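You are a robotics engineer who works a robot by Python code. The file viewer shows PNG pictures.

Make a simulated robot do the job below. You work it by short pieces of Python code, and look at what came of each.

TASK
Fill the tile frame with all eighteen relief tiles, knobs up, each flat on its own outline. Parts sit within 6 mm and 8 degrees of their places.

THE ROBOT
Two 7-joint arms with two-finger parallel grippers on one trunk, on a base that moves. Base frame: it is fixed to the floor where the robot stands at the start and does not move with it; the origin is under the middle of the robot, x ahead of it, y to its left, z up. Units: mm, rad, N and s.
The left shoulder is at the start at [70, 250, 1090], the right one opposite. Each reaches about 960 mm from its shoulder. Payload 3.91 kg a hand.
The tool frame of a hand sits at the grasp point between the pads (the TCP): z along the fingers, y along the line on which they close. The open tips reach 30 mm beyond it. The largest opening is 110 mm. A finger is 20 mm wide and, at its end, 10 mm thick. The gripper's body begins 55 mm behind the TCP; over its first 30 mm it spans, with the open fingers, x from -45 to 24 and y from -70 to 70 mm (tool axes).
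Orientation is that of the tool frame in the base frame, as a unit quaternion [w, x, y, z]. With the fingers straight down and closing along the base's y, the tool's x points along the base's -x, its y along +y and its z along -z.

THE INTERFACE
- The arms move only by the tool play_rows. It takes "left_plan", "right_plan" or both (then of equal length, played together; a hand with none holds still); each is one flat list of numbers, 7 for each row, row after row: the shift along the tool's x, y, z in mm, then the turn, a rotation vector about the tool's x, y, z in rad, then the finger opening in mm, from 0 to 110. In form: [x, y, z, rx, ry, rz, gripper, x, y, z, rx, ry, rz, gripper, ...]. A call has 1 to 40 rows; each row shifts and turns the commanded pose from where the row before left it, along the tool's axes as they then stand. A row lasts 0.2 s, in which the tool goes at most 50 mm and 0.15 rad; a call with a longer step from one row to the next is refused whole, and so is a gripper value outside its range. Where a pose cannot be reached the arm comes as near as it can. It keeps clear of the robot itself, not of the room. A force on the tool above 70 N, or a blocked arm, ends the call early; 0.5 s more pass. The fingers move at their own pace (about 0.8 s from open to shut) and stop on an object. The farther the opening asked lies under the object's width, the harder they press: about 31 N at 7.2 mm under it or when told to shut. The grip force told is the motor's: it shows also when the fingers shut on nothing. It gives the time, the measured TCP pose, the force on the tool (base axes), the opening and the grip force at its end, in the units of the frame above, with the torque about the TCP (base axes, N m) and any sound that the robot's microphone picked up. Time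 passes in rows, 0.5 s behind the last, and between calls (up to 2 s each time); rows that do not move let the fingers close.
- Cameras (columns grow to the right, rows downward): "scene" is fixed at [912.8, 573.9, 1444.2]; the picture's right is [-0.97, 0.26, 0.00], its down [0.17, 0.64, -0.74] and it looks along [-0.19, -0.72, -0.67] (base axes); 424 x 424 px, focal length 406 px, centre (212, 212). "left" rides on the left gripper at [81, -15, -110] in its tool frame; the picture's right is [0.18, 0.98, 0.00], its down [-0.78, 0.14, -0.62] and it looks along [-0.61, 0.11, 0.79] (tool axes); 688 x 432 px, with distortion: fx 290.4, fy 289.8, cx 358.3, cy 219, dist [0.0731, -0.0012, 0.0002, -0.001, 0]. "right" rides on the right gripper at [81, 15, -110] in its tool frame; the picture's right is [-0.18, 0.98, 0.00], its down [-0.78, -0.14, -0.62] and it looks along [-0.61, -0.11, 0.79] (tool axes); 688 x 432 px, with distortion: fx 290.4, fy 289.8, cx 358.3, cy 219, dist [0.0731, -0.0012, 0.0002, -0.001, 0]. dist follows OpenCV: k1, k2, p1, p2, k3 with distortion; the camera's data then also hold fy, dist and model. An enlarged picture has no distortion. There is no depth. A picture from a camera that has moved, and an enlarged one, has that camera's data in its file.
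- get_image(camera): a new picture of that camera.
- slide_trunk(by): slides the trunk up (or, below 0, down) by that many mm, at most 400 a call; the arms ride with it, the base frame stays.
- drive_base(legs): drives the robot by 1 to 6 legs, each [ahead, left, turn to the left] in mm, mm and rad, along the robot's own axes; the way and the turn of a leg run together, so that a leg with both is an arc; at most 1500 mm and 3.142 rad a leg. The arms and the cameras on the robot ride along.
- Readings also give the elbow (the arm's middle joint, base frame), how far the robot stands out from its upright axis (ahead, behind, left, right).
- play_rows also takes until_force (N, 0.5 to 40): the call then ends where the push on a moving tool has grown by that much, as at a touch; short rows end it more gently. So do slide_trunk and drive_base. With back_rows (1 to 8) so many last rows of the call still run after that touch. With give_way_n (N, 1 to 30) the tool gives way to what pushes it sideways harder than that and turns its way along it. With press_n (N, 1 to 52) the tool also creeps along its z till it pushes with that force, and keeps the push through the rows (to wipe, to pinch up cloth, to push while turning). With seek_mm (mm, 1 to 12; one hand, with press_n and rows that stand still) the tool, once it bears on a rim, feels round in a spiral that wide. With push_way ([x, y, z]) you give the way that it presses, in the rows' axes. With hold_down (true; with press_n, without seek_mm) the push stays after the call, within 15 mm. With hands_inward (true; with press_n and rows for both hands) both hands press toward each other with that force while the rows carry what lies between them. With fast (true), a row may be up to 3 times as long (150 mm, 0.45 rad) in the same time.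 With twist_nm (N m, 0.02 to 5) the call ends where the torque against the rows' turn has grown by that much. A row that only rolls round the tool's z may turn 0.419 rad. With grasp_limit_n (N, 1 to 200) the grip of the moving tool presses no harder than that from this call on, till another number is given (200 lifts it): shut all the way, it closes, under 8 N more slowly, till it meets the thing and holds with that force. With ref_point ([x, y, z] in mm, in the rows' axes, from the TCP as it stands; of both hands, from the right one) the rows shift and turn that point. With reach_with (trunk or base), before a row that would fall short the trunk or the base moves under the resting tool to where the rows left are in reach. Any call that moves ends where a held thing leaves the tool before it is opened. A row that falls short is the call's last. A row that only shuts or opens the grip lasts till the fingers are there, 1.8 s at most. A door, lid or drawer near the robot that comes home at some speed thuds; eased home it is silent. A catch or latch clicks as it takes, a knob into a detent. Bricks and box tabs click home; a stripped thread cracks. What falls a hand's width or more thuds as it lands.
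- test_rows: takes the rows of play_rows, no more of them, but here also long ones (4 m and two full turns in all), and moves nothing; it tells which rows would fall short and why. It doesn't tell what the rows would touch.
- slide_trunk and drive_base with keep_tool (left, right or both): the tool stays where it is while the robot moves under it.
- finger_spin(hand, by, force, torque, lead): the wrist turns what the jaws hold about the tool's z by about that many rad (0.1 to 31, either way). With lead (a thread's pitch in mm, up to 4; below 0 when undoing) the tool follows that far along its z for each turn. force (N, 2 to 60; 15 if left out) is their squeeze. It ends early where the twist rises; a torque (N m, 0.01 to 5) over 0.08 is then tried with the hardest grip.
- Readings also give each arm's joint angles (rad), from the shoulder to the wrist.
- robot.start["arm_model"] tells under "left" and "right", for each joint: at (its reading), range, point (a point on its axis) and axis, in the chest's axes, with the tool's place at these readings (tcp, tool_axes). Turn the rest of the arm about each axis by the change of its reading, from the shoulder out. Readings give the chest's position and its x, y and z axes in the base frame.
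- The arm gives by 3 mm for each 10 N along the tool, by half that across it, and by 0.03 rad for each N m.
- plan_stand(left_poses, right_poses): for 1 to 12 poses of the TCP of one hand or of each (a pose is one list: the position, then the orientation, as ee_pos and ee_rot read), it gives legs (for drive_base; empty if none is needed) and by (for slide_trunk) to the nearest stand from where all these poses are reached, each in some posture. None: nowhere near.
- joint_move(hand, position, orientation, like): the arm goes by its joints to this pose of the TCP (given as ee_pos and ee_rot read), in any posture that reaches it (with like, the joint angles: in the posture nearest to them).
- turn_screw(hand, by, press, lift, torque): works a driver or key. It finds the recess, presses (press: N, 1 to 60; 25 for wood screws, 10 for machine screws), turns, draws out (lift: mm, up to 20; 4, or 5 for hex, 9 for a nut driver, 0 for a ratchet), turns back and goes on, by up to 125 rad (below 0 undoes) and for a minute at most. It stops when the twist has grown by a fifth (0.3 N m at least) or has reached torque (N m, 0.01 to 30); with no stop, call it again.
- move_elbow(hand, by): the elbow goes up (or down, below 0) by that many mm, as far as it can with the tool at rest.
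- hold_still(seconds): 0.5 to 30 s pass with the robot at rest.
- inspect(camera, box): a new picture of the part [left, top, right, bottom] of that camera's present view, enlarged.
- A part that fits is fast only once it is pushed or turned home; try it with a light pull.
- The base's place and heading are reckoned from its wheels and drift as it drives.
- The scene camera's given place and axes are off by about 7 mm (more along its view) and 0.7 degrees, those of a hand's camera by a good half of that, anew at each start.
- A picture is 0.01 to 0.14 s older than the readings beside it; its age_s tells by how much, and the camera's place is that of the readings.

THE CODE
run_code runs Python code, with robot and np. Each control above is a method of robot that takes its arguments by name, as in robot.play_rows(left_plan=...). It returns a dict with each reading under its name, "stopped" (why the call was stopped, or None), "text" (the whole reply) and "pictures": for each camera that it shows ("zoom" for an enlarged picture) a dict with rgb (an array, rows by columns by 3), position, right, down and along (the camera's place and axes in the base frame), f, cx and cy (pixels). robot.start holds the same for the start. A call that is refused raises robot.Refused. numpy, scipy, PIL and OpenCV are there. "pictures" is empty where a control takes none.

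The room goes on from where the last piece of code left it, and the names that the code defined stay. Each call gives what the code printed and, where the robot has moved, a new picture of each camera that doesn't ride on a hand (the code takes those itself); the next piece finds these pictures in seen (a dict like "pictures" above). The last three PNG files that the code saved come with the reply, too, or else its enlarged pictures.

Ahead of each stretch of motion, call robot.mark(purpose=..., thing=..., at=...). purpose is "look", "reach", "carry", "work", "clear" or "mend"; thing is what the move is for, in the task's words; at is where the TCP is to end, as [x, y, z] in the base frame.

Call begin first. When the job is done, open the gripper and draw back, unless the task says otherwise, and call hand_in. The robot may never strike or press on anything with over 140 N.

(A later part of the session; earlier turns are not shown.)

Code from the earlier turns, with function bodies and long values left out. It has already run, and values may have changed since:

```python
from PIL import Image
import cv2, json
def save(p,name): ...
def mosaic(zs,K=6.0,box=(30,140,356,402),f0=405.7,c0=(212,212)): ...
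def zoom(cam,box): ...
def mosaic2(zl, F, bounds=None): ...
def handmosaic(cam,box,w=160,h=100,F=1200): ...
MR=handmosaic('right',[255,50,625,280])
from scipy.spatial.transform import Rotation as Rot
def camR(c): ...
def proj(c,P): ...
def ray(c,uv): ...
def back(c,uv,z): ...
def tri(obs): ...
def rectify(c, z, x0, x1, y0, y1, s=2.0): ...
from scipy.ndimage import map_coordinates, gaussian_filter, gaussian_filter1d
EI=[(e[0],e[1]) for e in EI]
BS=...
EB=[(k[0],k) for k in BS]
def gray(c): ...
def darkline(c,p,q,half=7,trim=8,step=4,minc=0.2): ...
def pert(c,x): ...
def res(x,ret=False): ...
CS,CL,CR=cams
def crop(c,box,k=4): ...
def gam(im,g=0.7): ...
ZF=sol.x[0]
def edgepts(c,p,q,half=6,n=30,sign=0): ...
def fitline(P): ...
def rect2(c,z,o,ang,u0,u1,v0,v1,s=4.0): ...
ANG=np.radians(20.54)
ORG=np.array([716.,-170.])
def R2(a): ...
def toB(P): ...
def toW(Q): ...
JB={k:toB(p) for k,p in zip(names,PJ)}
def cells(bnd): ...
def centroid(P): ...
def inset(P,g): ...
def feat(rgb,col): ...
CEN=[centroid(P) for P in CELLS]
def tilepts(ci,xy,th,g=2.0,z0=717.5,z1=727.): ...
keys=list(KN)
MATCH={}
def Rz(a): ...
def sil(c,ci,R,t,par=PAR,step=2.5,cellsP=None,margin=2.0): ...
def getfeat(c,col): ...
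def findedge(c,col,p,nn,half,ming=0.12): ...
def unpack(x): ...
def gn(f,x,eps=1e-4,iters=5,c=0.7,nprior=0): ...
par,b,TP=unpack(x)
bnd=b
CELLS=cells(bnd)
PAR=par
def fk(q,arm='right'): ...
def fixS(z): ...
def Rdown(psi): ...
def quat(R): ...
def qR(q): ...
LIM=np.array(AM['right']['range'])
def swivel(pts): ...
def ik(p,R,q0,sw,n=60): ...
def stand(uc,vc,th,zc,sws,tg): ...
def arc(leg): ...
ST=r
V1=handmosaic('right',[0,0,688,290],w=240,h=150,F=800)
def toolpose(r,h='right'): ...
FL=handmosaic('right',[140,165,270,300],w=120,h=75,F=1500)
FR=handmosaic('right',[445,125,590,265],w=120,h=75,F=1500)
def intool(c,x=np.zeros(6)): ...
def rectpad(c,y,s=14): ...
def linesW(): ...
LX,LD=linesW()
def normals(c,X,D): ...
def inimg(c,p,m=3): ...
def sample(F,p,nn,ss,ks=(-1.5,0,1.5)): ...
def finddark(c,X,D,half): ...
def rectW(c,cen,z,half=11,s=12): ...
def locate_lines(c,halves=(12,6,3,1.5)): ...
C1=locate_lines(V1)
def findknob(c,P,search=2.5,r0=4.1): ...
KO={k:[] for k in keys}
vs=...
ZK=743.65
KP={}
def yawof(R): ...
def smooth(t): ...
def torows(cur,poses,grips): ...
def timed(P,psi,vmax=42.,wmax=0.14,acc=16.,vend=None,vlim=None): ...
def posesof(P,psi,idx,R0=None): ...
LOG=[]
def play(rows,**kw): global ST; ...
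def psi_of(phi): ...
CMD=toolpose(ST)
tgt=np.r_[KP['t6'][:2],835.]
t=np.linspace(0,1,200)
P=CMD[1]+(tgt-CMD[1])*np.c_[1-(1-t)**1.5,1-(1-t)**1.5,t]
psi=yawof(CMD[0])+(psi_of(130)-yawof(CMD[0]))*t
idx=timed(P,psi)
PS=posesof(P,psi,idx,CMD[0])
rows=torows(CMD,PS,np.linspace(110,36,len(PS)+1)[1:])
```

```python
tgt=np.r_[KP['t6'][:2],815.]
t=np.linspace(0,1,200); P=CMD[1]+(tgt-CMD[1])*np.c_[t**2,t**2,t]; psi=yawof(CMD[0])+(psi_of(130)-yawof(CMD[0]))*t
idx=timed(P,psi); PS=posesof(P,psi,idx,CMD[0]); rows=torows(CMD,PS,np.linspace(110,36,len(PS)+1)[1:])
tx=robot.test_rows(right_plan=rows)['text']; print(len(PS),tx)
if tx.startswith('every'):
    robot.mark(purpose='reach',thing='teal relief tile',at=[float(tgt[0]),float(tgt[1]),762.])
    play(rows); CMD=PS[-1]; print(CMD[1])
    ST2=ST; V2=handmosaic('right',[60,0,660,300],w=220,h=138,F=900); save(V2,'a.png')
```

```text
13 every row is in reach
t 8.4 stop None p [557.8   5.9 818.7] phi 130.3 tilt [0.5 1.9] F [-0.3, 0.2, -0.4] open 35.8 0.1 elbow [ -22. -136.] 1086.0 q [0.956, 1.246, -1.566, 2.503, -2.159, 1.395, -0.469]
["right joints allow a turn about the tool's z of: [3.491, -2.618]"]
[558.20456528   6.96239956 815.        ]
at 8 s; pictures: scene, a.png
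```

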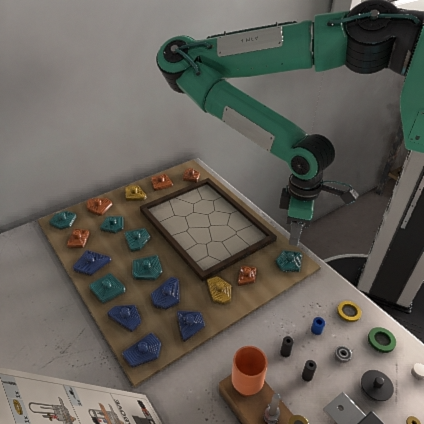

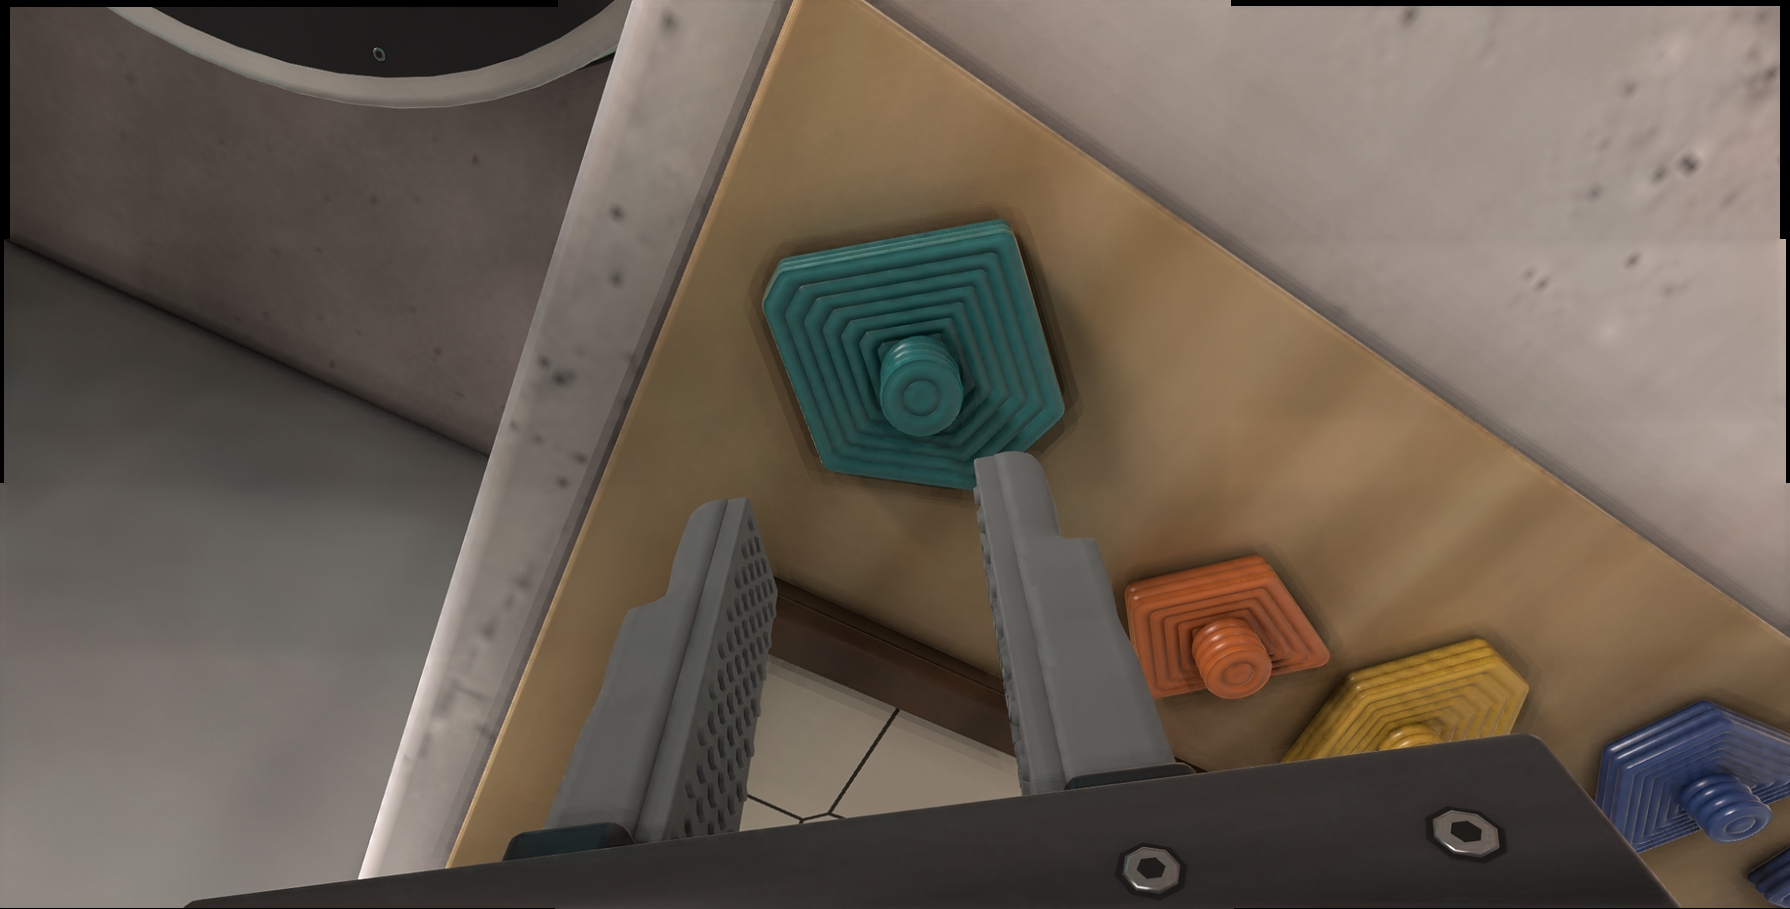

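```python
F2=handmosaic('right',[240,140,440,290],w=120,h=75,F=1500)
Image.fromarray(gam(F2['rgb'],.7)).save('a.png')
print(F2['rgb'].shape)
# rotation of nominal mount
for r_,c in((ST2,V2),):
    Rt,pt=toolpose(r_); print((Rt.T@(c['position']-pt)).round(2),(camR(c)@Rt).round(4).tolist())
def grid(im,step=50):
    im=im.copy()
    for x in range(0,im.shape[1],step): cv2.line(im,(x,0),(x,6),(255,255,0),1)
    return im
z=zoom('right',[300,60,420,180]); save(z,'b.png'); ZT=z
```

```text
(774, 1024, 3)
[  79.93   14.02 -109.13] [[-0.1792, 0.9838, 0.0027], [-0.7746, -0.1394, -0.6169], [-0.6065, -0.1127, 0.787]]
at 8 s; pictures: a.png, b.png
```

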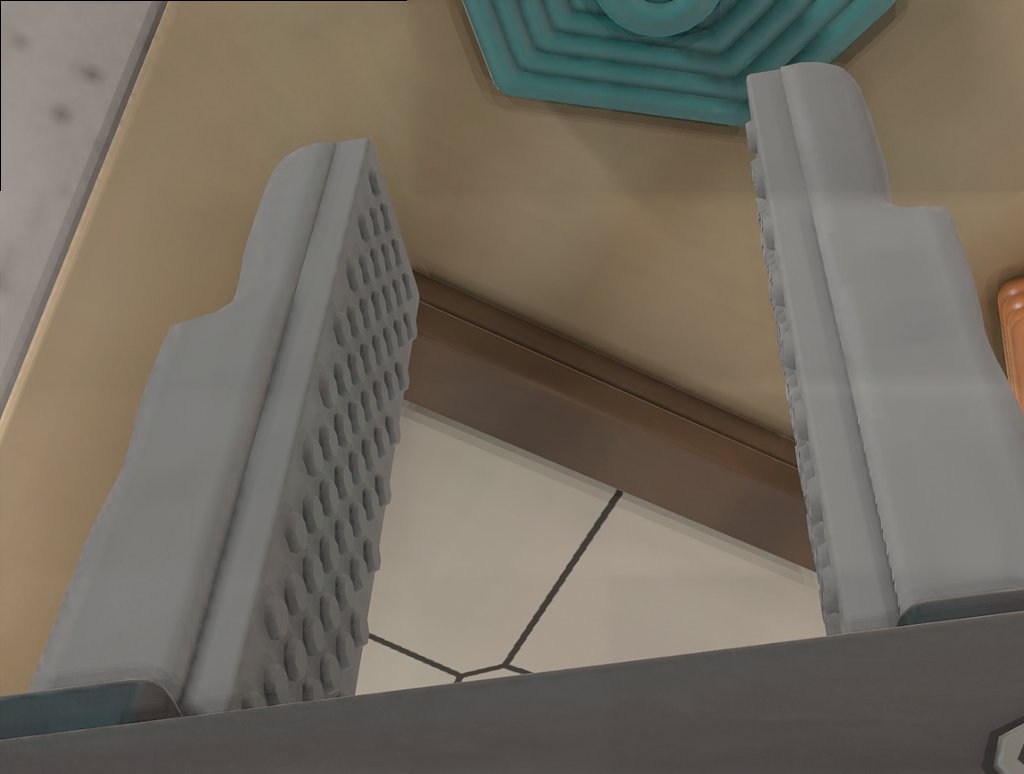

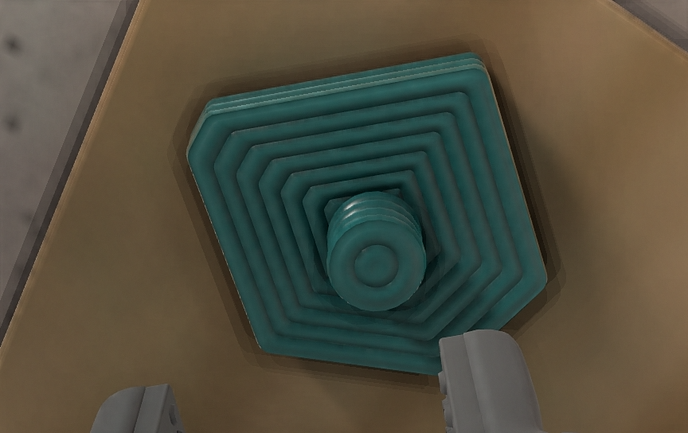

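```python
NOMP=np.array([81.,14.6,-109.7])
def fres(x):
    w,dl,dg,xs,ys,zs=x[6:12]; r=[]
    for c,op,sg,near,far,g0,g1,st in((FL,109.9,-1,(513,67),(585,215),(479,70),(119,650),(261,258)),(FR,109.9,1,(101,81),(92,256),(140,77),(530,604),(396,206)),(F2,35.8,-1,(368,138),(419,297),(335,143),(178,712),(173,326)),(F2,35.8,1,(747,74),None,(781,68),(900,622),(946,208))):
        cc=intool(c,x[:6]); y=op/2
        r+=list(proj(cc,[w,sg*(y+dl),30])[0]-near)
        if far: r+=list(proj(cc,[-w,sg*(y+dl),30])[0]-far)
        pq=proj(cc,[[w,sg*(y+dg),30],[w,sg*(y+dg),-20]]); d=pq[1]-pq[0];d/=np.linalg.norm(d)
        r+=[(np.array(g)-pq[0])@[-d[1],d[0]] for g in(g0,g1)]
        r+=list((proj(cc,[xs,sg*(y+ys),zs])[0]-st)*0.5)
    return np.r_[r,x[:3]/4,x[3:6]/0.006]
x,r,H=gn(fres,np.r_[np.zeros(6),10,1,4,10,15,8],eps=1e-5,iters=6,c=3,nprior=6)
print(x.round(4),r.round(1),np.sqrt(np.diag(np.linalg.inv(H))).round(4)); XF=x[:6].copy()
def toolfromcam(c,X):
    """tool pose in the frame that c is given in; X: mount correction (None = nominal)"""
    m=intool(c,np.zeros(6) if X is None else X); R=camR(c).T@camR(m); return R,c['position']-R@m['position']
def camfromtool(c,T,X):
    m=intool(c,X); d=dict(c); d['position']=T[1]+T[0]@m['position']; d['right'],d['down'],d['along']=camR(m)@T[0].T; return d
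for nm,(cw,cb) in dict(start=(CR,MR),V1=(C1,V1)).items():
    Rw,pw=toolfromcam(cw,XF); Rb,pb=toolfromcam(cb,None); print(nm,(pw-pb).round(2),Rot.from_matrix(Rw@Rb.T).as_rotvec().round(4))
```

```text
[-5.27400e+00  1.76620e+00  6.25260e+00 -2.40000e-03 -7.70000e-03
  1.00000e-04  9.60280e+00  8.73600e-01  4.26530e+00  9.70800e+00
  1.47461e+01  7.51800e-01] [-1.6 -1.6 -0.6  0.4  1.2  0.7 -0.2  0.9 -0.1 -0.2  1.6  1.2 -0.2 -0.2
 -2.6 -0.8  1.8 -0.5 -0.  -1.5  1.7 -1.6 -1.2  1.  -1.1  0.4 -0.2  1.1
  0.1 -0.4 -1.3  0.4  1.6 -0.4 -1.3  0. ] [0.168  0.1196 0.2655 0.0006 0.0013 0.0008 0.0501 0.0734 0.0618 0.2561
 0.1941 0.4108]
start [-3.07  0.02  2.92] [ 0.0016  0.0028 -0.0011]
V1 [-4.08 -8.69  1.01] [-0.0012  0.0016 -0.0108]
at 8 s; pictures: none, as the robot has not moved
```

```python
def camB2W(c,TWB):
    T=toolfromcam(c,None); return camfromtool(c,(TWB[0]@T[0],TWB[0]@T[1]+TWB[1]),XF)
Rw,pw=toolfromcam(C1,XF); Rb,pb=toolfromcam(V1,None); Rwb=Rz(Rot.from_matrix(Rw@Rb.T).as_rotvec()[2]); TWB=(Rwb,pw-Rwb@pb)
def like(z,c):
    d=dict(z)
    for k in('position','right','down','along'): d[k]=c[k]
    return d
C2=camB2W(V2,TWB); C20=C2
for half in(3,1.5,1):
    q,ok=finddark(C2,LX,LD,half); kn=[]
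    for k in['t6','o5','b4']:
        P,sc,rr=findknob(C2,KP[k],search=half+.5,r0=3.9)
        if P is not None and sc>0.03: kn.append((KP[k],proj(C2,P)[0]))
        print(k,None if P is None else (P-KP[k]).round(2),round(sc,3),round(rr,2),end=' | ')
    def f(x):
        cc=pert(C2,x); p,nn,sc=normals(cc,LX[ok],LD[ok])
        return np.r_[((q[ok]-p)*nn).sum(1)/sc/0.1,np.concatenate([(back(cc,uv,P[2])[0]-P)[:2]/0.1 for P,uv in kn]),x[:3]/5,x[3:]/0.004]
    x,r,H=gn(f,np.zeros(6),eps=1e-5,iters=3,c=2,nprior=6); C2=pert(C2,x); print(ok.sum(),x.round(4),(r[-12:-6]*.1).round(2),np.median(np.abs(r[:-12]))*.1)
T=toolfromcam(C2,XF); T0=toolfromcam(C20,XF); print(T[1].round(2),T0[1].round(2),KP['t6'].round(2),Rot.from_matrix(T[0]@T0[0].T).as_rotvec().round(4),T[0][:,2].round(4))
def recttile(c,ci,R,t,z,s=12,half=45):
    n=int(2*half*s); vv,uu=np.mgrid[0:n,0:n]
    Q=np.c_[half-(vv.ravel()+.5)/s,half-(uu.ravel()+.5)/s,np.full(n*n,z)]@R.T+t
    q=proj(c,Q).astype(np.float32); im=gam(cv2.remap(c['rgb'],q[:,0].reshape(n,n),q[:,1].reshape(n,n),cv2.INTER_CUBIC),.6)
    for g,col in((0,(255,0,0)),(1,(255,255,0))):
        P=inset(CELLS[ci],g)-CEN[ci]; cv2.polylines(im,[np.int32(((half-P[:,::-1])*s-.5)*16)],True,col,1,cv2.LINE_AA,4)
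    return im
for ci in range(18): CEN[ci]=centroid(inset(CELLS[ci],1.0))
im=recttile(like(ZT,C2),15,Rz(TP['t6'][2]),np.r_[KP['t6'][:2],717.56],10.5)
Image.fromarray(im).save('a.png')
```

```text
t6 [-1.98 -0.15  0.  ] 0.12 3.81 | o5 [-3.89 -0.44  0.  ] 0.041 4.03 | b4 [-1.99  3.49  0.  ] 0.01 4.11 | 33 [ 8.6440e-01  5.8870e-01  2.5751e+00  8.0000e-04 -1.7000e-03  9.0000e-04] [0.1  0.07 0.13 0.02 0.03 0.04] 0.021759747529155566
t6 [0.12 0.02 0.  ] 0.12 3.86 | o5 [-0.24  0.05  0.  ] 0.068 4.0 | b4 [ 0.25 -0.29  0.  ] 0.101 3.92 | 35 [ 3.9540e-01 -1.6250e-01  1.0266e+00  1.6000e-03  3.4000e-03  4.0000e-04] [ 0.17 -0.01 -0.07  0.18  0.04 -0.04] 0.022981261256626837
t6 [ 0.18 -0.    0.  ] 0.12 3.88 | o5 [0.08 0.16 0.  ] 0.068 4.09 | b4 [ 0.02 -0.03  0.  ] 0.101 3.9 | 35 [-1.565e-01  9.000e-03 -2.650e-01 -4.000e-04 -9.000e-04  2.000e-04] [ 0.13 -0.02 -0.    0.14  0.02 -0.03] 0.026090724681983368
[554.32  -2.8  822.55] [553.23  -3.52 819.36] [558.2    6.96 743.65] [0.0019 0.0008 0.0015] [-1.e-04 -1.e-04 -1.e+00]
at 8 s; pictures: a.png
```

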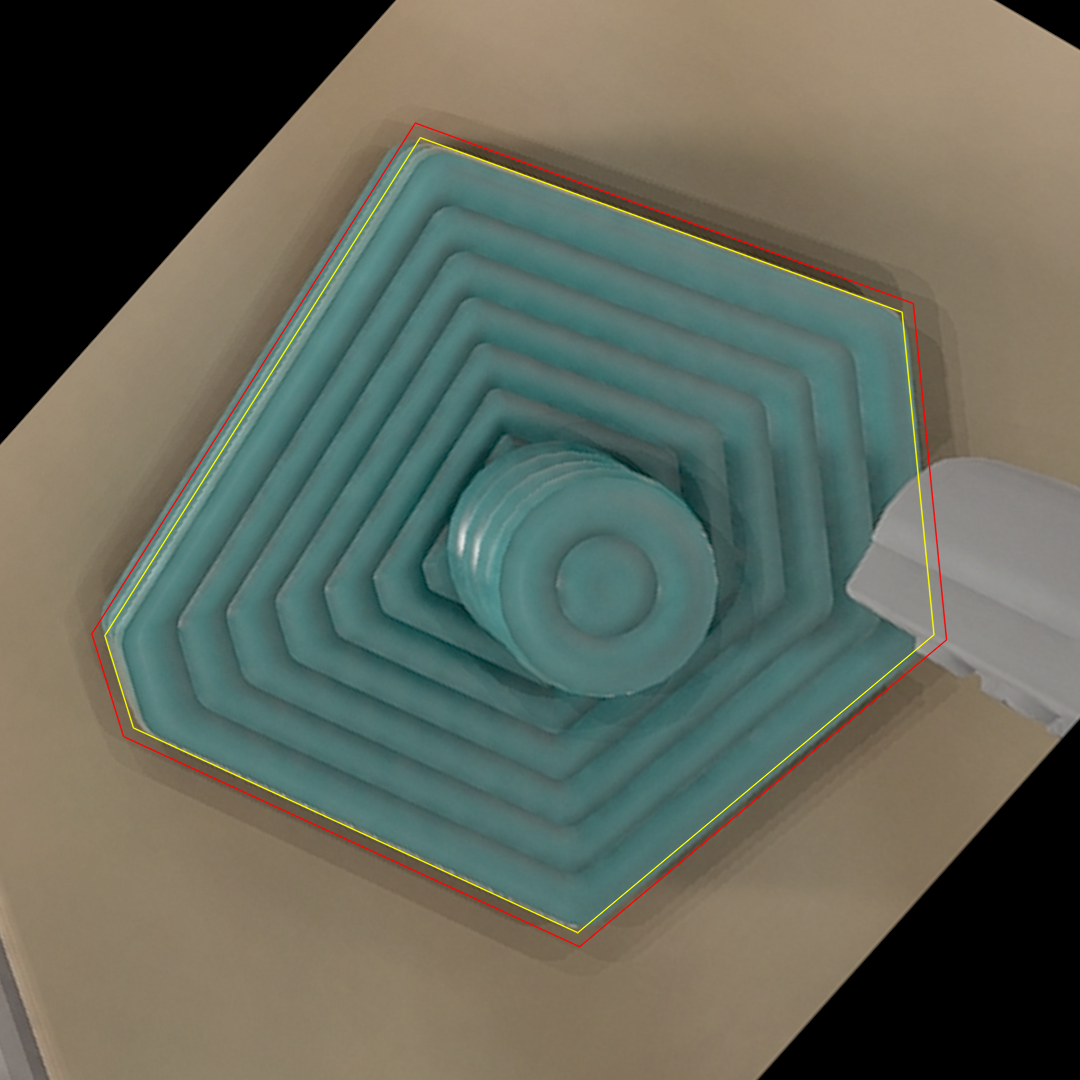

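```python
SC=1.009; O3=np.r_[ORG,ZF]
def rescale(P): return O3+(np.asarray(P)-O3)*SC
for c in(CS,CL,CR,C1,C2): c['position']=rescale(c['position'])
JB={k:v*SC for k,v in JB.items()}; bnd={k:v*SC for k,v in bnd.items()}; CELLS=cells(bnd); CEN=[centroid(inset(P,1.0)) for P in CELLS]
KP={k:rescale(v) for k,v in KP.items()}; ZK=KP['t6'][2]; Z0=ZF+(717.56-ZF)*SC; HK=ZK-Z0
PAR=dict(g=1.0,rho=1.5,h=11.8,z0=Z0); LX,LD=linesW(); TH0={k:TP[k][2] for k in keys}
print(bnd,Z0,ZK,HK)
REG=[]
for cw,cb in((CR,MR),(C1,V1),(C2,V2)):
    Rw,pw=toolfromcam(cw,XF); Rb,pb=toolfromcam(cb,None); print((pw-pb).round(2),Rot.from_matrix(Rw@Rb.T).as_rotvec().round(4),pb.round(1)); REG.append((pw,pb))
def simulate(q,poses,ch,sub=4):
    Rc=np.array(ch['chest axes']).T; pc=np.array(ch['chest position']); q=np.array(q,float); out=[]
    p0,R0_,_,_=fk(q)
    for R,p in poses:
        p1=Rc.T@(p-pc);R1=Rc.T@R; rv=Rot.from_matrix(R1@R0_.T).as_rotvec()
        for s in np.arange(1,sub+1)/sub:
            pt=p0+(p1-p0)*s; Rt=Rot.from_rotvec(rv*s).as_matrix()@R0_
            for it in range(3):
                pp,RR,pts,axs=fk(q); e=np.r_[(pt-pp)/300,Rot.from_matrix(Rt@RR.T).as_rotvec()]; J=np.r_[np.cross(axs,pp-pts).T/300,axs.T]
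                q=np.clip(q+J.T@np.linalg.solve(J@J.T+1e-5*np.eye(6),e),LIM[:,0],LIM[:,1])
        p0,R0_=p1,R1; pts=fk(q)[2]; out.append((q.copy(),Rc@pts[3]+pc,swivel(pts)))
    return out
o=simulate([1.499,0.977,-0.991,2.197,-1.283,2.009,-1.869],PS,ST); print(o[-1][0].round(3),o[-1][1].round(0),np.degrees(o[-1][2]),ST['right_joint angles'],ST['right_elbow'],np.degrees(swivel(fk(ST['right_joint angles'])[2])))
Rc=np.array(ST['chest axes']).T; print(Rc@fk(ST['right_joint angles'])[0]+ST['chest position'],ST['chest position'],ST['trunk travel left (down, up)'])
```

```text
{'n': np.float64(-95.889357727077), 'f': np.float64(104.17486956280943), 'r': np.float64(-134.12564861087472), 'l': np.float64(135.8271728147938)} 717.4893043832644 743.8141143832645 26.32481000000007
[-6.38 -0.66  6.82] [ 0.0016  0.0028 -0.0011] [ 427.7 -262.1 1051.7]
[-5.47 -6.66  5.61] [-0.0012  0.0016 -0.0108] [ 628.   110.6 1132. ]
[-6.11 -5.24  6.  ] [ 0.0019  0.0008 -0.0094] [558.5   4.4 818.4]
[ 0.785  1.231 -1.389  2.482 -2.173  1.433 -0.506] [ 735. -313. 1067.] 90.3769983746249 [0.956, 1.246, -1.566, 2.503, -2.159, 1.395, -0.469] [742.9, -305.1, 1086.0] 93.76434388373195
[555.21280835   3.58187288 821.55899319] [152.6, -37.1, 1171.5] [-605.0, 335.0]
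at 8 s; pictures: none, as the robot has not moved
```

```python
Rwb=Rz(-0.0101); TWB=(Rwb,np.mean([pw-Rwb@pb for pw,pb in REG[1:]],0))
def W2B(p): return TWB[0].T@(p-TWB[1])
def B2W(T): return TWB[0]@T[0],TWB[0]@T[1]+TWB[1]
def mark(purpose,thing,pW): robot.mark(purpose=purpose,thing=thing,at=[float(round(v,1)) for v in W2B(np.array(pW))])
GZ=44.8   # TCP height above the tile's underside at the grasp
CUR=toolfromcam(C2,XF); print(CUR[1])
tgt=np.r_[KP['t6'][:2],Z0+GZ]
t=np.linspace(0,1,100); sxy=1-(1-np.clip(t/0.65,0,1))**2; P=CUR[1]+(tgt-CUR[1])*np.c_[sxy,sxy,t]; psi=np.full(100,yawof(CUR[0]))
idx=timed(P,psi,vmax=20,acc=7); PS=posesof(P,psi,idx,CUR[0]); rows=torows(CUR,PS,[36]*len(PS))+[0,0,0,0,0,0,36]+[0,0,0,0,0,0,0]
print(len(PS),robot.test_rows(right_plan=rows)['text'])
mark('reach','teal relief tile',tgt); play(rows); CUR=PS[-1]; print(CUR[1],B2W(toolpose(ST))[1])
G1=zoom('right',[270,95,450,208]); save(G1,'a.png')
def szoom(P,w=70):
    u,v=(proj(CS,P)[0]+.5)/6+[30,140]; u=int(np.clip(u-w/2,0,424-w)); v=int(np.clip(v-w/2,0,424-w)); return fixS(zoom('scene',[u,v,u+w,v+w]))
s=szoom(KP['t6']); Image.fromarray(gam(cv2.resize(s['rgb'],None,fx=2,fy=2,interpolation=cv2.INTER_CUBIC))).save('b.png')
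```

```text
[552.34940618  -0.8316124  824.35384318]
16 every row is in reach
t 12.4 stop None p [560.9  17.  754.7] phi 130.3 tilt [0. 0.] F [0.4, -0.5, 0.3] open 16.8 30.6 elbow [ -12. -117.] 1056.9 q [0.89, 1.166, -1.646, 2.367, -2.281, 1.3, -0.466]
['left_mean force: [-0.54, 0.05, 0.09]', 'right_mean force: [0.11, 0.11, 0.45]', "right joints allow a turn about the tool's z of: [3.665, -2.618]"]
[556.78440637   8.55506116 762.28930438] [554.70193281  11.37851746 760.50589479]
at 12 s; pictures: scene, a.png, b.png
```

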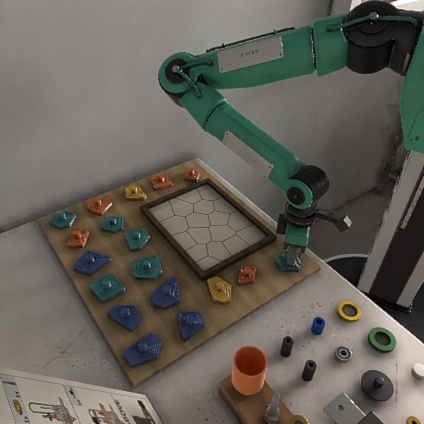

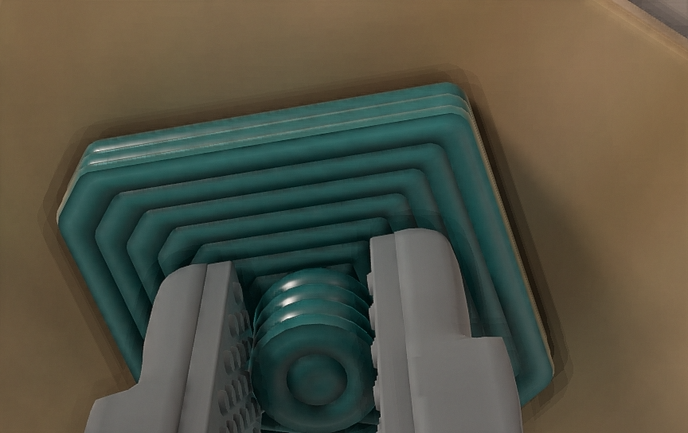

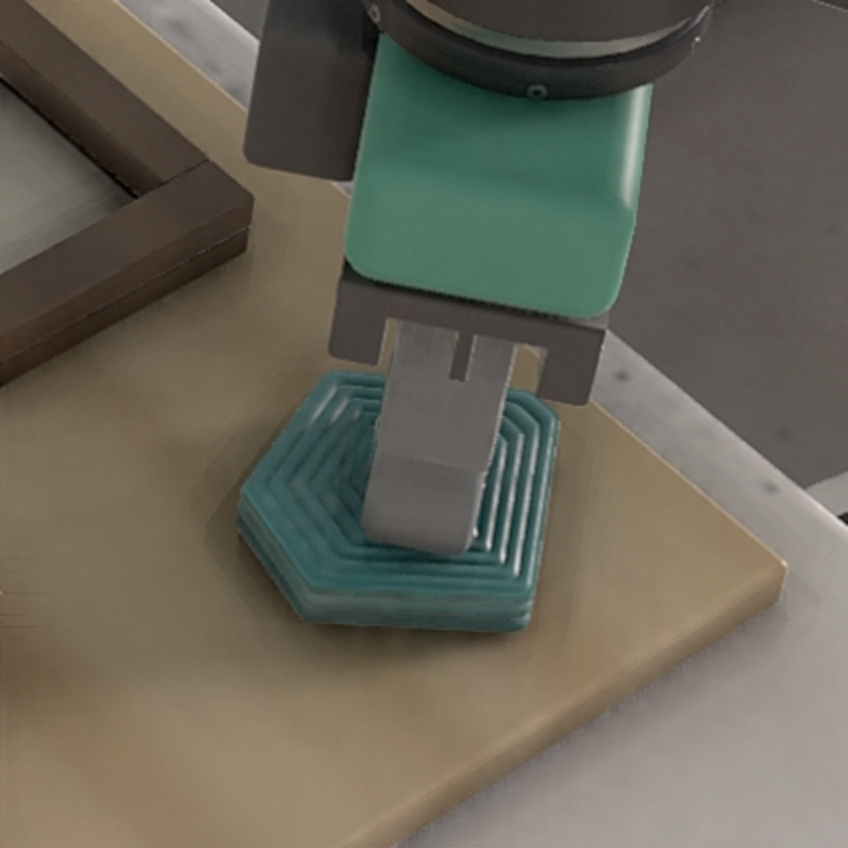

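```python
FP=np.array([0.3,8.1,13.0,0.4])  # wall offset from the cell boundary, height, width, dark band on the floor
def frameedges(c,fp=None,step=4):
    fp=FP if fp is None else fp
    cb=toB(c['position']);X=[];D=[];S=[];K=[]
    for side,ax,sg in(('n',0,-1),('f',0,1),('r',1,-1),('l',1,1)):
        lo,hi=(bnd['r'],bnd['l']) if ax==0 else(bnd['n'],bnd['f']); ts=np.arange(lo+10,hi-10,step)
        d=np.zeros(2);d[1-ax]=1; out=np.zeros(2);out[ax]=sg
        o=sg*(cb[ax]-bnd[side]); items=[]
        if o>3: items.append((fp[0],fp[1],-1,0))
        elif o<-3: items.append((-fp[3],0,-1,1))
        if o<fp[2]-3: items.append((fp[0]+fp[2],fp[1],1,2))
        for off,h,br,kind in items:
            Q=np.outer(ts,d); Q[:,ax]=bnd[side]+sg*off
            X.append(np.c_[toW(Q),np.full(len(ts),ZF+h)]); dw=R2(ANG)@d; D.append(np.tile(np.r_[dw,0],(len(ts),1))); S.append(np.tile(np.r_[R2(ANG)@out*br,0],(len(ts),1))); K+=[kind]*len(ts)
    return np.concatenate(X),np.concatenate(D),np.concatenate(S),np.array(K)
def findstep(c,X,D,S,half):
    p,nn,sc=normals(c,X,D); sg=np.sign(((proj(c,X+S)-p)*nn).sum(1)); ds=0.05; s=np.arange(-half-1,half+1.001,ds)
    v=sample(gray(c),p,nn*sg[:,None],s[None]*sc[:,None]); g=gaussian_filter1d(v,0.2/ds,axis=1,order=1); k=int(1/ds)
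    i=g[:,k:-k].argmax(1)+k; ar=np.arange(len(p)); lo,hi=v[ar,i-k],v[ar,np.minimum(i+k,len(s)-1)]
    front=((X-c['position'])@camR(c)[2])>20
    ok=(hi>1.35*lo+4)&inimg(c,p,10)&(i>k)&(i<len(s)-k-1)&(lo>8)&front
    return p+nn*(sg*s[i]*sc)[:,None],ok
for c,nm in((CS,'S'),(CL,'L'),(CR,'R'),(C1,'C1'),(C2,'C2')):
    X,D,S,K=frameedges(c); q,ok=findstep(c,X,D,S,2.5); p,nn,sc=normals(c,X,D); sg=np.sign(((proj(c,X+S)-p)*nn).sum(1)); e=((q-p)*nn).sum(1)/sc*sg
    B=toB(X); side=np.where(np.abs((D[:,:2]@R2(ANG))[:,0])>.5,np.where(B[:,1]>0,'l','r'),np.where(B[:,0]>0,'f','n'))
    for sd in'nfrl':
        for kk in range(3):
            m=ok&(side==sd)&(K==kk)
            if m.sum()>4:
                ax=0 if sd in'nf' else 1; tn=(toB(c['position'])[ax]-bnd[sd])*(1 if sd in'fl' else -1)/(c['position'][2]-ZF)
                print(nm,sd,kk,m.sum(),'tan %.2f'%tn,'err toward bright %.2f +- %.2f'%(np.median(e[m]),np.median(np.abs(e[m]-np.median(e[m])))))
```

```text
S n 2 63 tan -0.75 err toward bright 1.05 +- 0.05
S f 0 61 tan 0.48 err toward bright -0.40 +- 0.05
S r 1 42 tan -1.06 err toward bright 0.15 +- 0.05
S r 2 39 tan -1.06 err toward bright 1.60 +- 0.05
S l 0 42 tan 0.69 err toward bright -0.40 +- 0.02
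L f 1 25 tan -0.73 err toward bright 0.40 +- 0.05
L r 1 36 tan -1.15 err toward bright 0.10 +- 0.05
L r 2 37 tan -1.15 err toward bright 1.65 +- 0.00
L l 0 33 tan 0.51 err toward bright -0.45 +- 0.00
R f 1 31 tan -1.09 err toward bright 0.50 +- 0.05
R r 1 36 tan -0.44 err toward bright 0.15 +- 0.00
R l 2 8 tan -0.18 err toward bright 1.17 +- 0.03
C1 f 1 63 tan -0.33 err toward bright 0.45 +- 0.05
C1 l 0 22 tan 0.26 err toward bright -0.43 +- 0.07
C2 l 0 24 tan 0.73 err toward bright -0.45 +- 0.05
at 12 s; pictures: none, as the robot has not moved
```

```python
def profiles(c,ci,R,t,z,ss):
    P=inset(CELLS[ci],1.0)-CEN[ci]; out=[]
    for i in range(len(P)):
        a,b=P[i],P[(i+1)%len(P)]
        if np.linalg.norm(b-a)<18: continue
        u=np.linspace(.2,.8,30); Q=ss[:,None,None]*(a+u[:,None]*(b-a))[None]; X=np.c_[Q.reshape(-1,2),np.full(Q.size//2,z)]@R.T+t
        q=proj(c,X); v=map_coordinates(gray(c),[q[:,1],q[:,0]],order=1).reshape(len(ss),-1)
        d=(b-a)/np.linalg.norm(b-a); n=R@np.r_[d[1],-d[0],0]; cv_=(c['position']-t)
        out.append((np.median(v,1),abs(a[0]*d[1]-a[1]*d[0]),n@cv_/cv_[2]))
    return out
ss=np.linspace(.25,1.05,321)
img=np.full((1100,1300,3),255,np.uint8); y=20
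for c,k in((like(ZT,C2),'t6'),(C1,'t4'),(CS,'b3')):
    for v,dist,tn in profiles(c,MATCH[k],Rz(TH0[k]),np.r_[KP[k][:2],Z0],11.0,ss):
        v=np.log(v); v=v-np.median(v)
        cv2.polylines(img,[np.int32(np.c_[(ss-.25)*1500+50,y+30-v*130])],False,(0,0,200),1,cv2.LINE_AA); cv2.putText(img,f'{k} d{dist:.0f} tan{tn:.2f}',(0,y+10),0,.45,(0,0,0),1); y+=65
for s in np.arange(.3,1.01,.1): cv2.line(img,(int((s-.25)*1500+50),0),(int((s-.25)*1500+50),1100),(200,200,200),1); cv2.putText(img,'%.1f'%s,(int((s-.25)*1500+50),1095),0,.5,(0,0,0),1)
Image.fromarray(img).save('a.png')
```

```text
at 12 s; pictures: a.png
```

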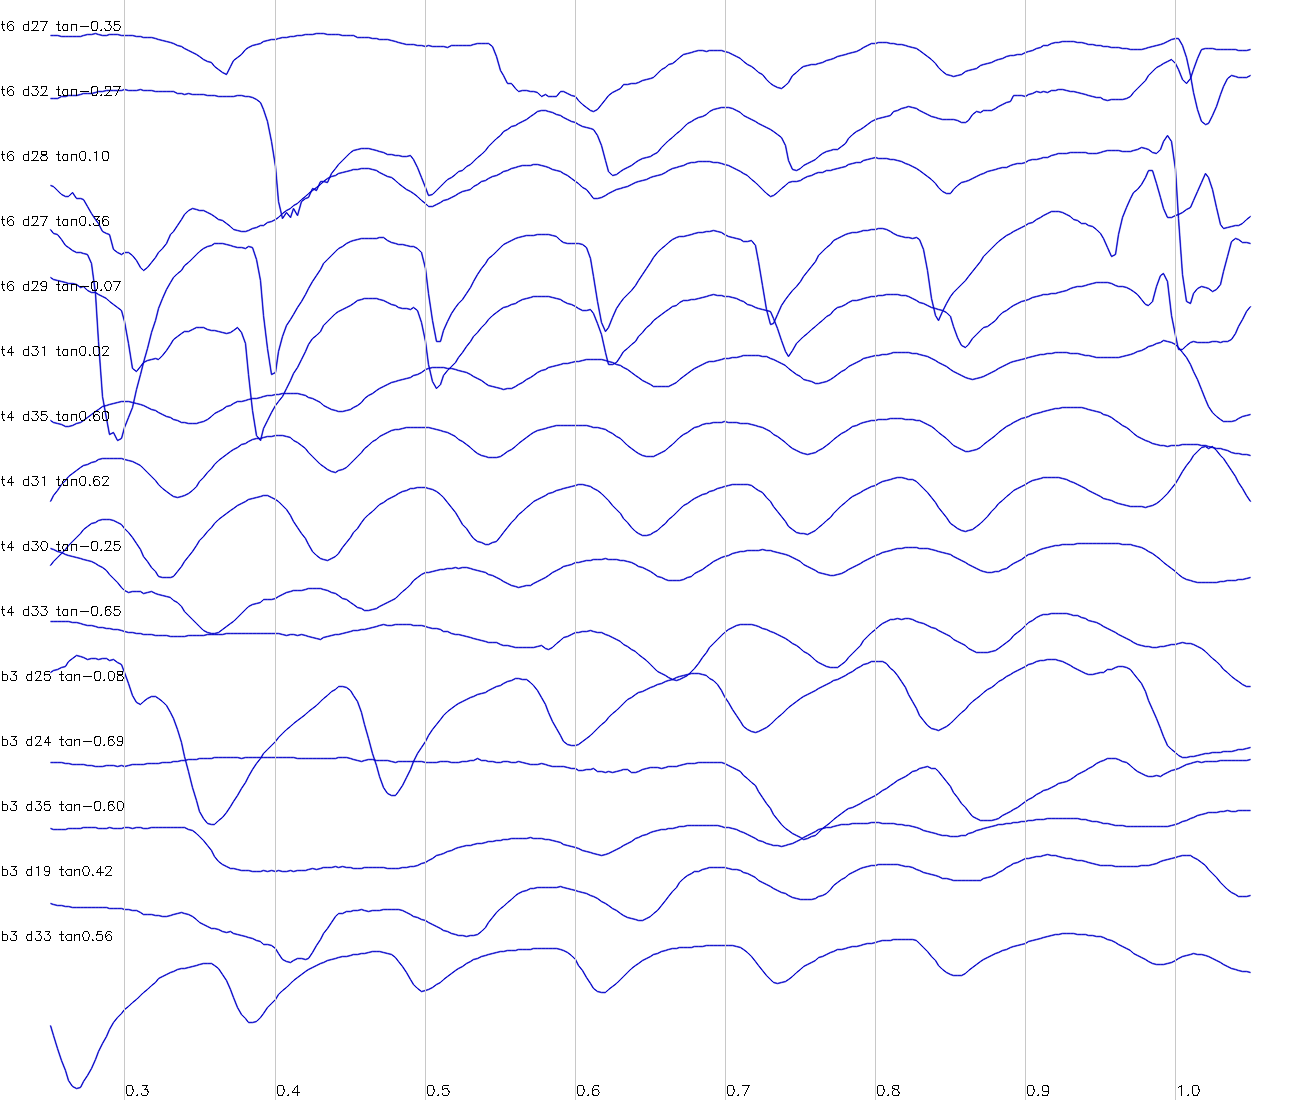

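```python
OFF={('f',1):0.45,('r',1):0.13,('n',1):0.0,('l',1):0.1,('n',2):1.05,('r',2):1.62,('l',2):1.3,('f',2):1.2}
def frameedges2(c):
    X,D,S,K=frameedges(c); B=toB(X); side=np.where(np.abs((D[:,:2]@R2(ANG))[:,0])>.5,np.where(B[:,1]>0,'l','r'),np.where(B[:,0]>0,'f','n'))
    off=np.array([OFF.get((s,k),-0.42) for s,k in zip(side,K)]); return X+S*off[:,None],D,S,K,side
TILE={k:dict(p=KP[k].copy(),th=TH0[k],st='loose') for k in keys}
circ=np.c_[np.cos(np.linspace(0,2*np.pi,20)),np.sin(np.linspace(0,2*np.pi,20))]
def tilehulls(k,R,t,m=0.6):
    P=inset(CELLS[MATCH[k]],1.0-m)-CEN[MATCH[k]]
    pr=lambda Q,z0,z1: np.r_[np.c_[Q,np.full(len(Q),z0)],np.c_[Q,np.full(len(Q),z1)]]@R.T+t
    return [pr(P,0,12),pr(circ*(9+m),12,HK+.3)]
def tileRt(k): T=TILE[k]; return Rz(T['th']),T['p']-[0,0,HK]
def box(x0,x1,y0,y1,z0,z1): return np.array([[x,y,z] for x in(x0,x1) for y in(y0,y1) for z in(z0,z1)],float)
def handhulls(T,op,scene=False):
    h=[]
    for s in(-1,1):
        h+=[box(-11,11,s*(op/2-.3),s*(op/2+11.5),-5,31),box(-11,11,s*(op/2-.3),s*(op/2+16.5),-55,3),box(-14,14,s*(op/2+2),s*(op/2+22),-60,-42)]
    if scene: h+=[box(-25,25,-58,58,-75,-50),box(-47,30,-55,55,-230,-75),box(20,100,-15,45,-150,-95)]
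    return [x@T[0].T+T[1] for x in h]
BODY=(np.array([(-200,945),(1535,722),(1700,900),(1900,1400),(-200,1400)],float)+.5-[V2['cx'],V2['cy']])/V2['f']
def occl(c,hulls,body=False):
    m=np.zeros(c['rgb'].shape[:2],np.uint8)
    for h in hulls:
        if (((h-c['position'])@camR(c)[2])<10).any(): continue
        cv2.fillConvexPoly(m,cv2.convexHull(np.int32(np.round(proj(c,h).clip(-20000,20000)))),1)
    if body: cv2.fillPoly(m,[np.int32(BODY*c['f']+[c['cx'],c['cy']])],1)
    m[c['rgb'].max(2)==0]=1
    return m
def free(m,p):
    H,W=m.shape; u=np.round(p).astype(int); ok=(u[:,0]>=0)&(u[:,1]>=0)&(u[:,0]<W)&(u[:,1]<H); out=np.zeros(len(p),bool); out[ok]=m[u[ok,1],u[ok,0]]==0; return out
def freeband(c,m,X,D,w):
    N=np.c_[-D[:,1],D[:,0],D[:,2]*0]; return free(m,proj(c,X))&free(m,proj(c,X+w*N))&free(m,proj(c,X-w*N))&(((X-c['position'])@camR(c)[2])>20)
def locate(c,op,held=None,inhand=None,halves=(3.5,1.5,0.8),sp=2.0,sr=0.003,verbose=True,skip=()):
    c0=c; gray(c); xt=np.zeros(6)
    for half in halves:
        T=toolfromcam(c,XF); hh=handhulls(T,op)
        if held: hh+=tilehulls(held,T[0]@inhand[0],T[1]+T[0]@inhand[1],m=2)
        others=[k for k in keys if k!=held]; m0=occl(c,hh,True); m1=m0|occl(c,[h for k in others for h in tilehulls(k,*tileRt(k))])
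        v=freeband(c,m1,LX,LD,1.2); X1,D1=LX[v],LD[v]
        q1,ok=finddark(c,X1,D1,half) if v.any() else(np.zeros((0,2)),np.zeros(0,bool)); X1,D1,q1=X1[ok],D1[ok],q1[ok]
        X2,D2,S2,K2,sd=frameedges2(c); v=freeband(c,m1,X2,D2,1.2); X2,D2,S2,K2,sd=X2[v],D2[v],S2[v],K2[v],sd[v]
        q2,ok=findstep(c,X2,D2,S2,half) if v.any() else(np.zeros((0,2)),np.zeros(0,bool)); X2,D2,q2,K2,sd,S2=X2[ok],D2[ok],q2[ok],K2[ok],sd[ok],S2[ok]
        kn=[]
        for k in others:
            P=TILE[k]['p']; d=P-c['position']
            if k in skip or d@camR(c)[2]<20 or np.hypot(d[0],d[1])>2.0*-d[2]: continue
            if not free(m0,proj(c,P+np.c_[circ*6,np.zeros(20)])).all(): continue
            Q,sc,rr=findknob(c,P,search=half+.3,r0=3.9)
            if Q is not None and sc>0.035 and abs(rr-3.9)<0.3: kn.append((k,P,proj(c,Q)[0]))
        def f(x):
            cc=pert(c0,x); r=[]
            for X,D,q,s in((X1,D1,q1,0.2),(X2,D2,q2,0.6)):
                if len(X): p,nn,sc=normals(cc,X,D); r.append(((q-p)*nn).sum(1)/sc/s)
            r+=[(back(cc,uv,P[2])[0]-P)[:2]/0.13 for k,P,uv in kn]
            return np.concatenate(r+[[0.],x[:3]/sp,x[3:]/sr])
        xt,r,H=gn(f,xt,eps=1e-5,iters=3,c=1.5,nprior=6); c=pert(c0,xt)
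    n1,n2=len(X1),len(X2)
    T=toolfromcam(c,XF); Cv=np.linalg.inv(H); a=T[1]+[0,0,-45]-c['position']; Jt=np.c_[np.eye(3),-np.cross(np.eye(3),a).T*-1]; sg=np.sqrt(np.diag(Jt@Cv@Jt.T))
    if verbose:
        print(' locate: lines',n1,'%.2f'%(np.median(np.abs(r[:n1]))*.2 if n1 else 0),'frame',{f'{s}{k}':(int(((sd==s)&(K2==k)).sum()),round(float(np.median(r[n1:n1+n2][(sd==s)&(K2==k)])*.6),2)) for s in'nfrl' for k in range(3) if((sd==s)&(K2==k)).sum()>2},'knobs',{k:(r[n1+n2+2*i:n1+n2+2*i+2]*.13).round(2).tolist() for i,(k,_,_) in enumerate(kn)})
        print('   dx',xt[:3].round(2),(xt[3:]*1000).round(1),'sigma',sg.round(2))
    return c
def grooveangle(c,k,R,t,m,span=3.,z=11.0):
    P=inset(CELLS[MATCH[k]],1.0)-CEN[MATCH[k]]; ss=np.linspace(.42,.93,120); u=np.linspace(.1,.9,40); G=np.log(gray(c)+8); das=np.radians(np.linspace(-span,span,25)); tot=np.zeros(len(das)); per=[]
    for i in range(len(P)):
        a,b=P[i],P[(i+1)%len(P)]
        if np.linalg.norm(b-a)<16: continue
        Q=(ss[:,None,None]*(a+u[:,None]*(b-a))[None]).reshape(-1,2); sc=[]
        for j,da in enumerate(np.r_[0,das]):
            mid=np.repeat(ss,len(u))[:,None]*(a+b)/2; Q2=mid+(Q-mid)@R2(da).T
            q=proj(c,np.c_[Q2,np.full(len(Q),z)]@R.T+t)
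            if j==0:
                w=free(m,q).reshape(len(ss),-1).astype(float); w=(gaussian_filter(w,(5,1))>0.97).astype(float); continue
            v=map_coordinates(G,[q[:,1],q[:,0]],order=1,mode='nearest').reshape(len(ss),-1); v=np.clip(gaussian_filter1d(v,1.5,axis=0,order=1),-.03,.03)
            sc.append((((v*w).sum(1))**2/np.maximum(w.sum(1),1)).sum())
        sc=np.array(sc); tot+=sc; per.append((i,round(float(np.degrees(das[sc.argmax()])),2),round(float(sc.max()-sc.min()),3)))
    j=int(np.clip(tot.argmax(),3,len(das)-4)); co=np.polyfit(das[j-3:j+4],tot[j-3:j+4],2)
    return float(np.clip(-co[1]/(2*co[0]),das[0],das[-1])),per
def handview(): return handmosaic('right',[0,0,688,300],w=245,h=154,F=900)
def tileview(): return handmosaic('right',[235,70,485,265],w=136,h=105,F=1400)
V3=handview(); C3=locate(camB2W(V3,TWB),16.8,'t6',(CUR[0].T@Rz(TH0['t6']),np.array([0,0,GZ])))
T3=toolfromcam(C3,XF); print(T3[1].round(2),T3[0][:,2].round(4),toolfromcam(camB2W(V3,TWB),XF)[1].round(2))
G3=like(tileview(),C3)
Q,sc,rr=findknob(G3,KP['t6'],search=4,r0=3.9); print(Q,sc,rr,T3[0].T@(Q-T3[1]))
m=occl(G3,handhulls(T3,16.8)+tilehulls('t6',Rz(TH0['t6']),Q-[0,0,HK])[1:],True)
da,per=grooveangle(G3,'t6',Rz(TH0['t6']),Q-[0,0,HK],m); print(np.degrees(da),per)
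im=gam(G3['rgb']); cv2.drawContours(im,cv2.findContours(m,1,1)[0],-1,(255,0,0),1)
p,nn,E,_=sil(G3,15,Rz(TH0['t6']+da),Q-[0,0,HK],PAR)
for u in p: cv2.circle(im,(int(round(u[0])),int(round(u[1]))),1,(255,255,0),-1)
Image.fromarray(im).save('a.png'); save(V3,'b.png')
```

```text
locate: lines 0 0.00 frame {} knobs {}
   dx [0. 0. 0.] [0. 0. 0.] sigma [2.05 2.06 2.01]
[555.21   9.41 761.05] [-7.0e-04 -3.7e-03 -1.0e+00] [555.21   9.41 761.05]
[557.40214538   7.76282464 743.81411438] 0.110751964 3.93180570850261 [-2.70261342 -0.27715936 17.2446368 ]
0.001124728934195367 [(0, 0.25, 0.078), (1, -3.0, 0.0), (2, 0.75, 0.267), (3, 0.0, 1.731), (5, -0.25, 0.044)]
at 12 s; pictures: a.png
```

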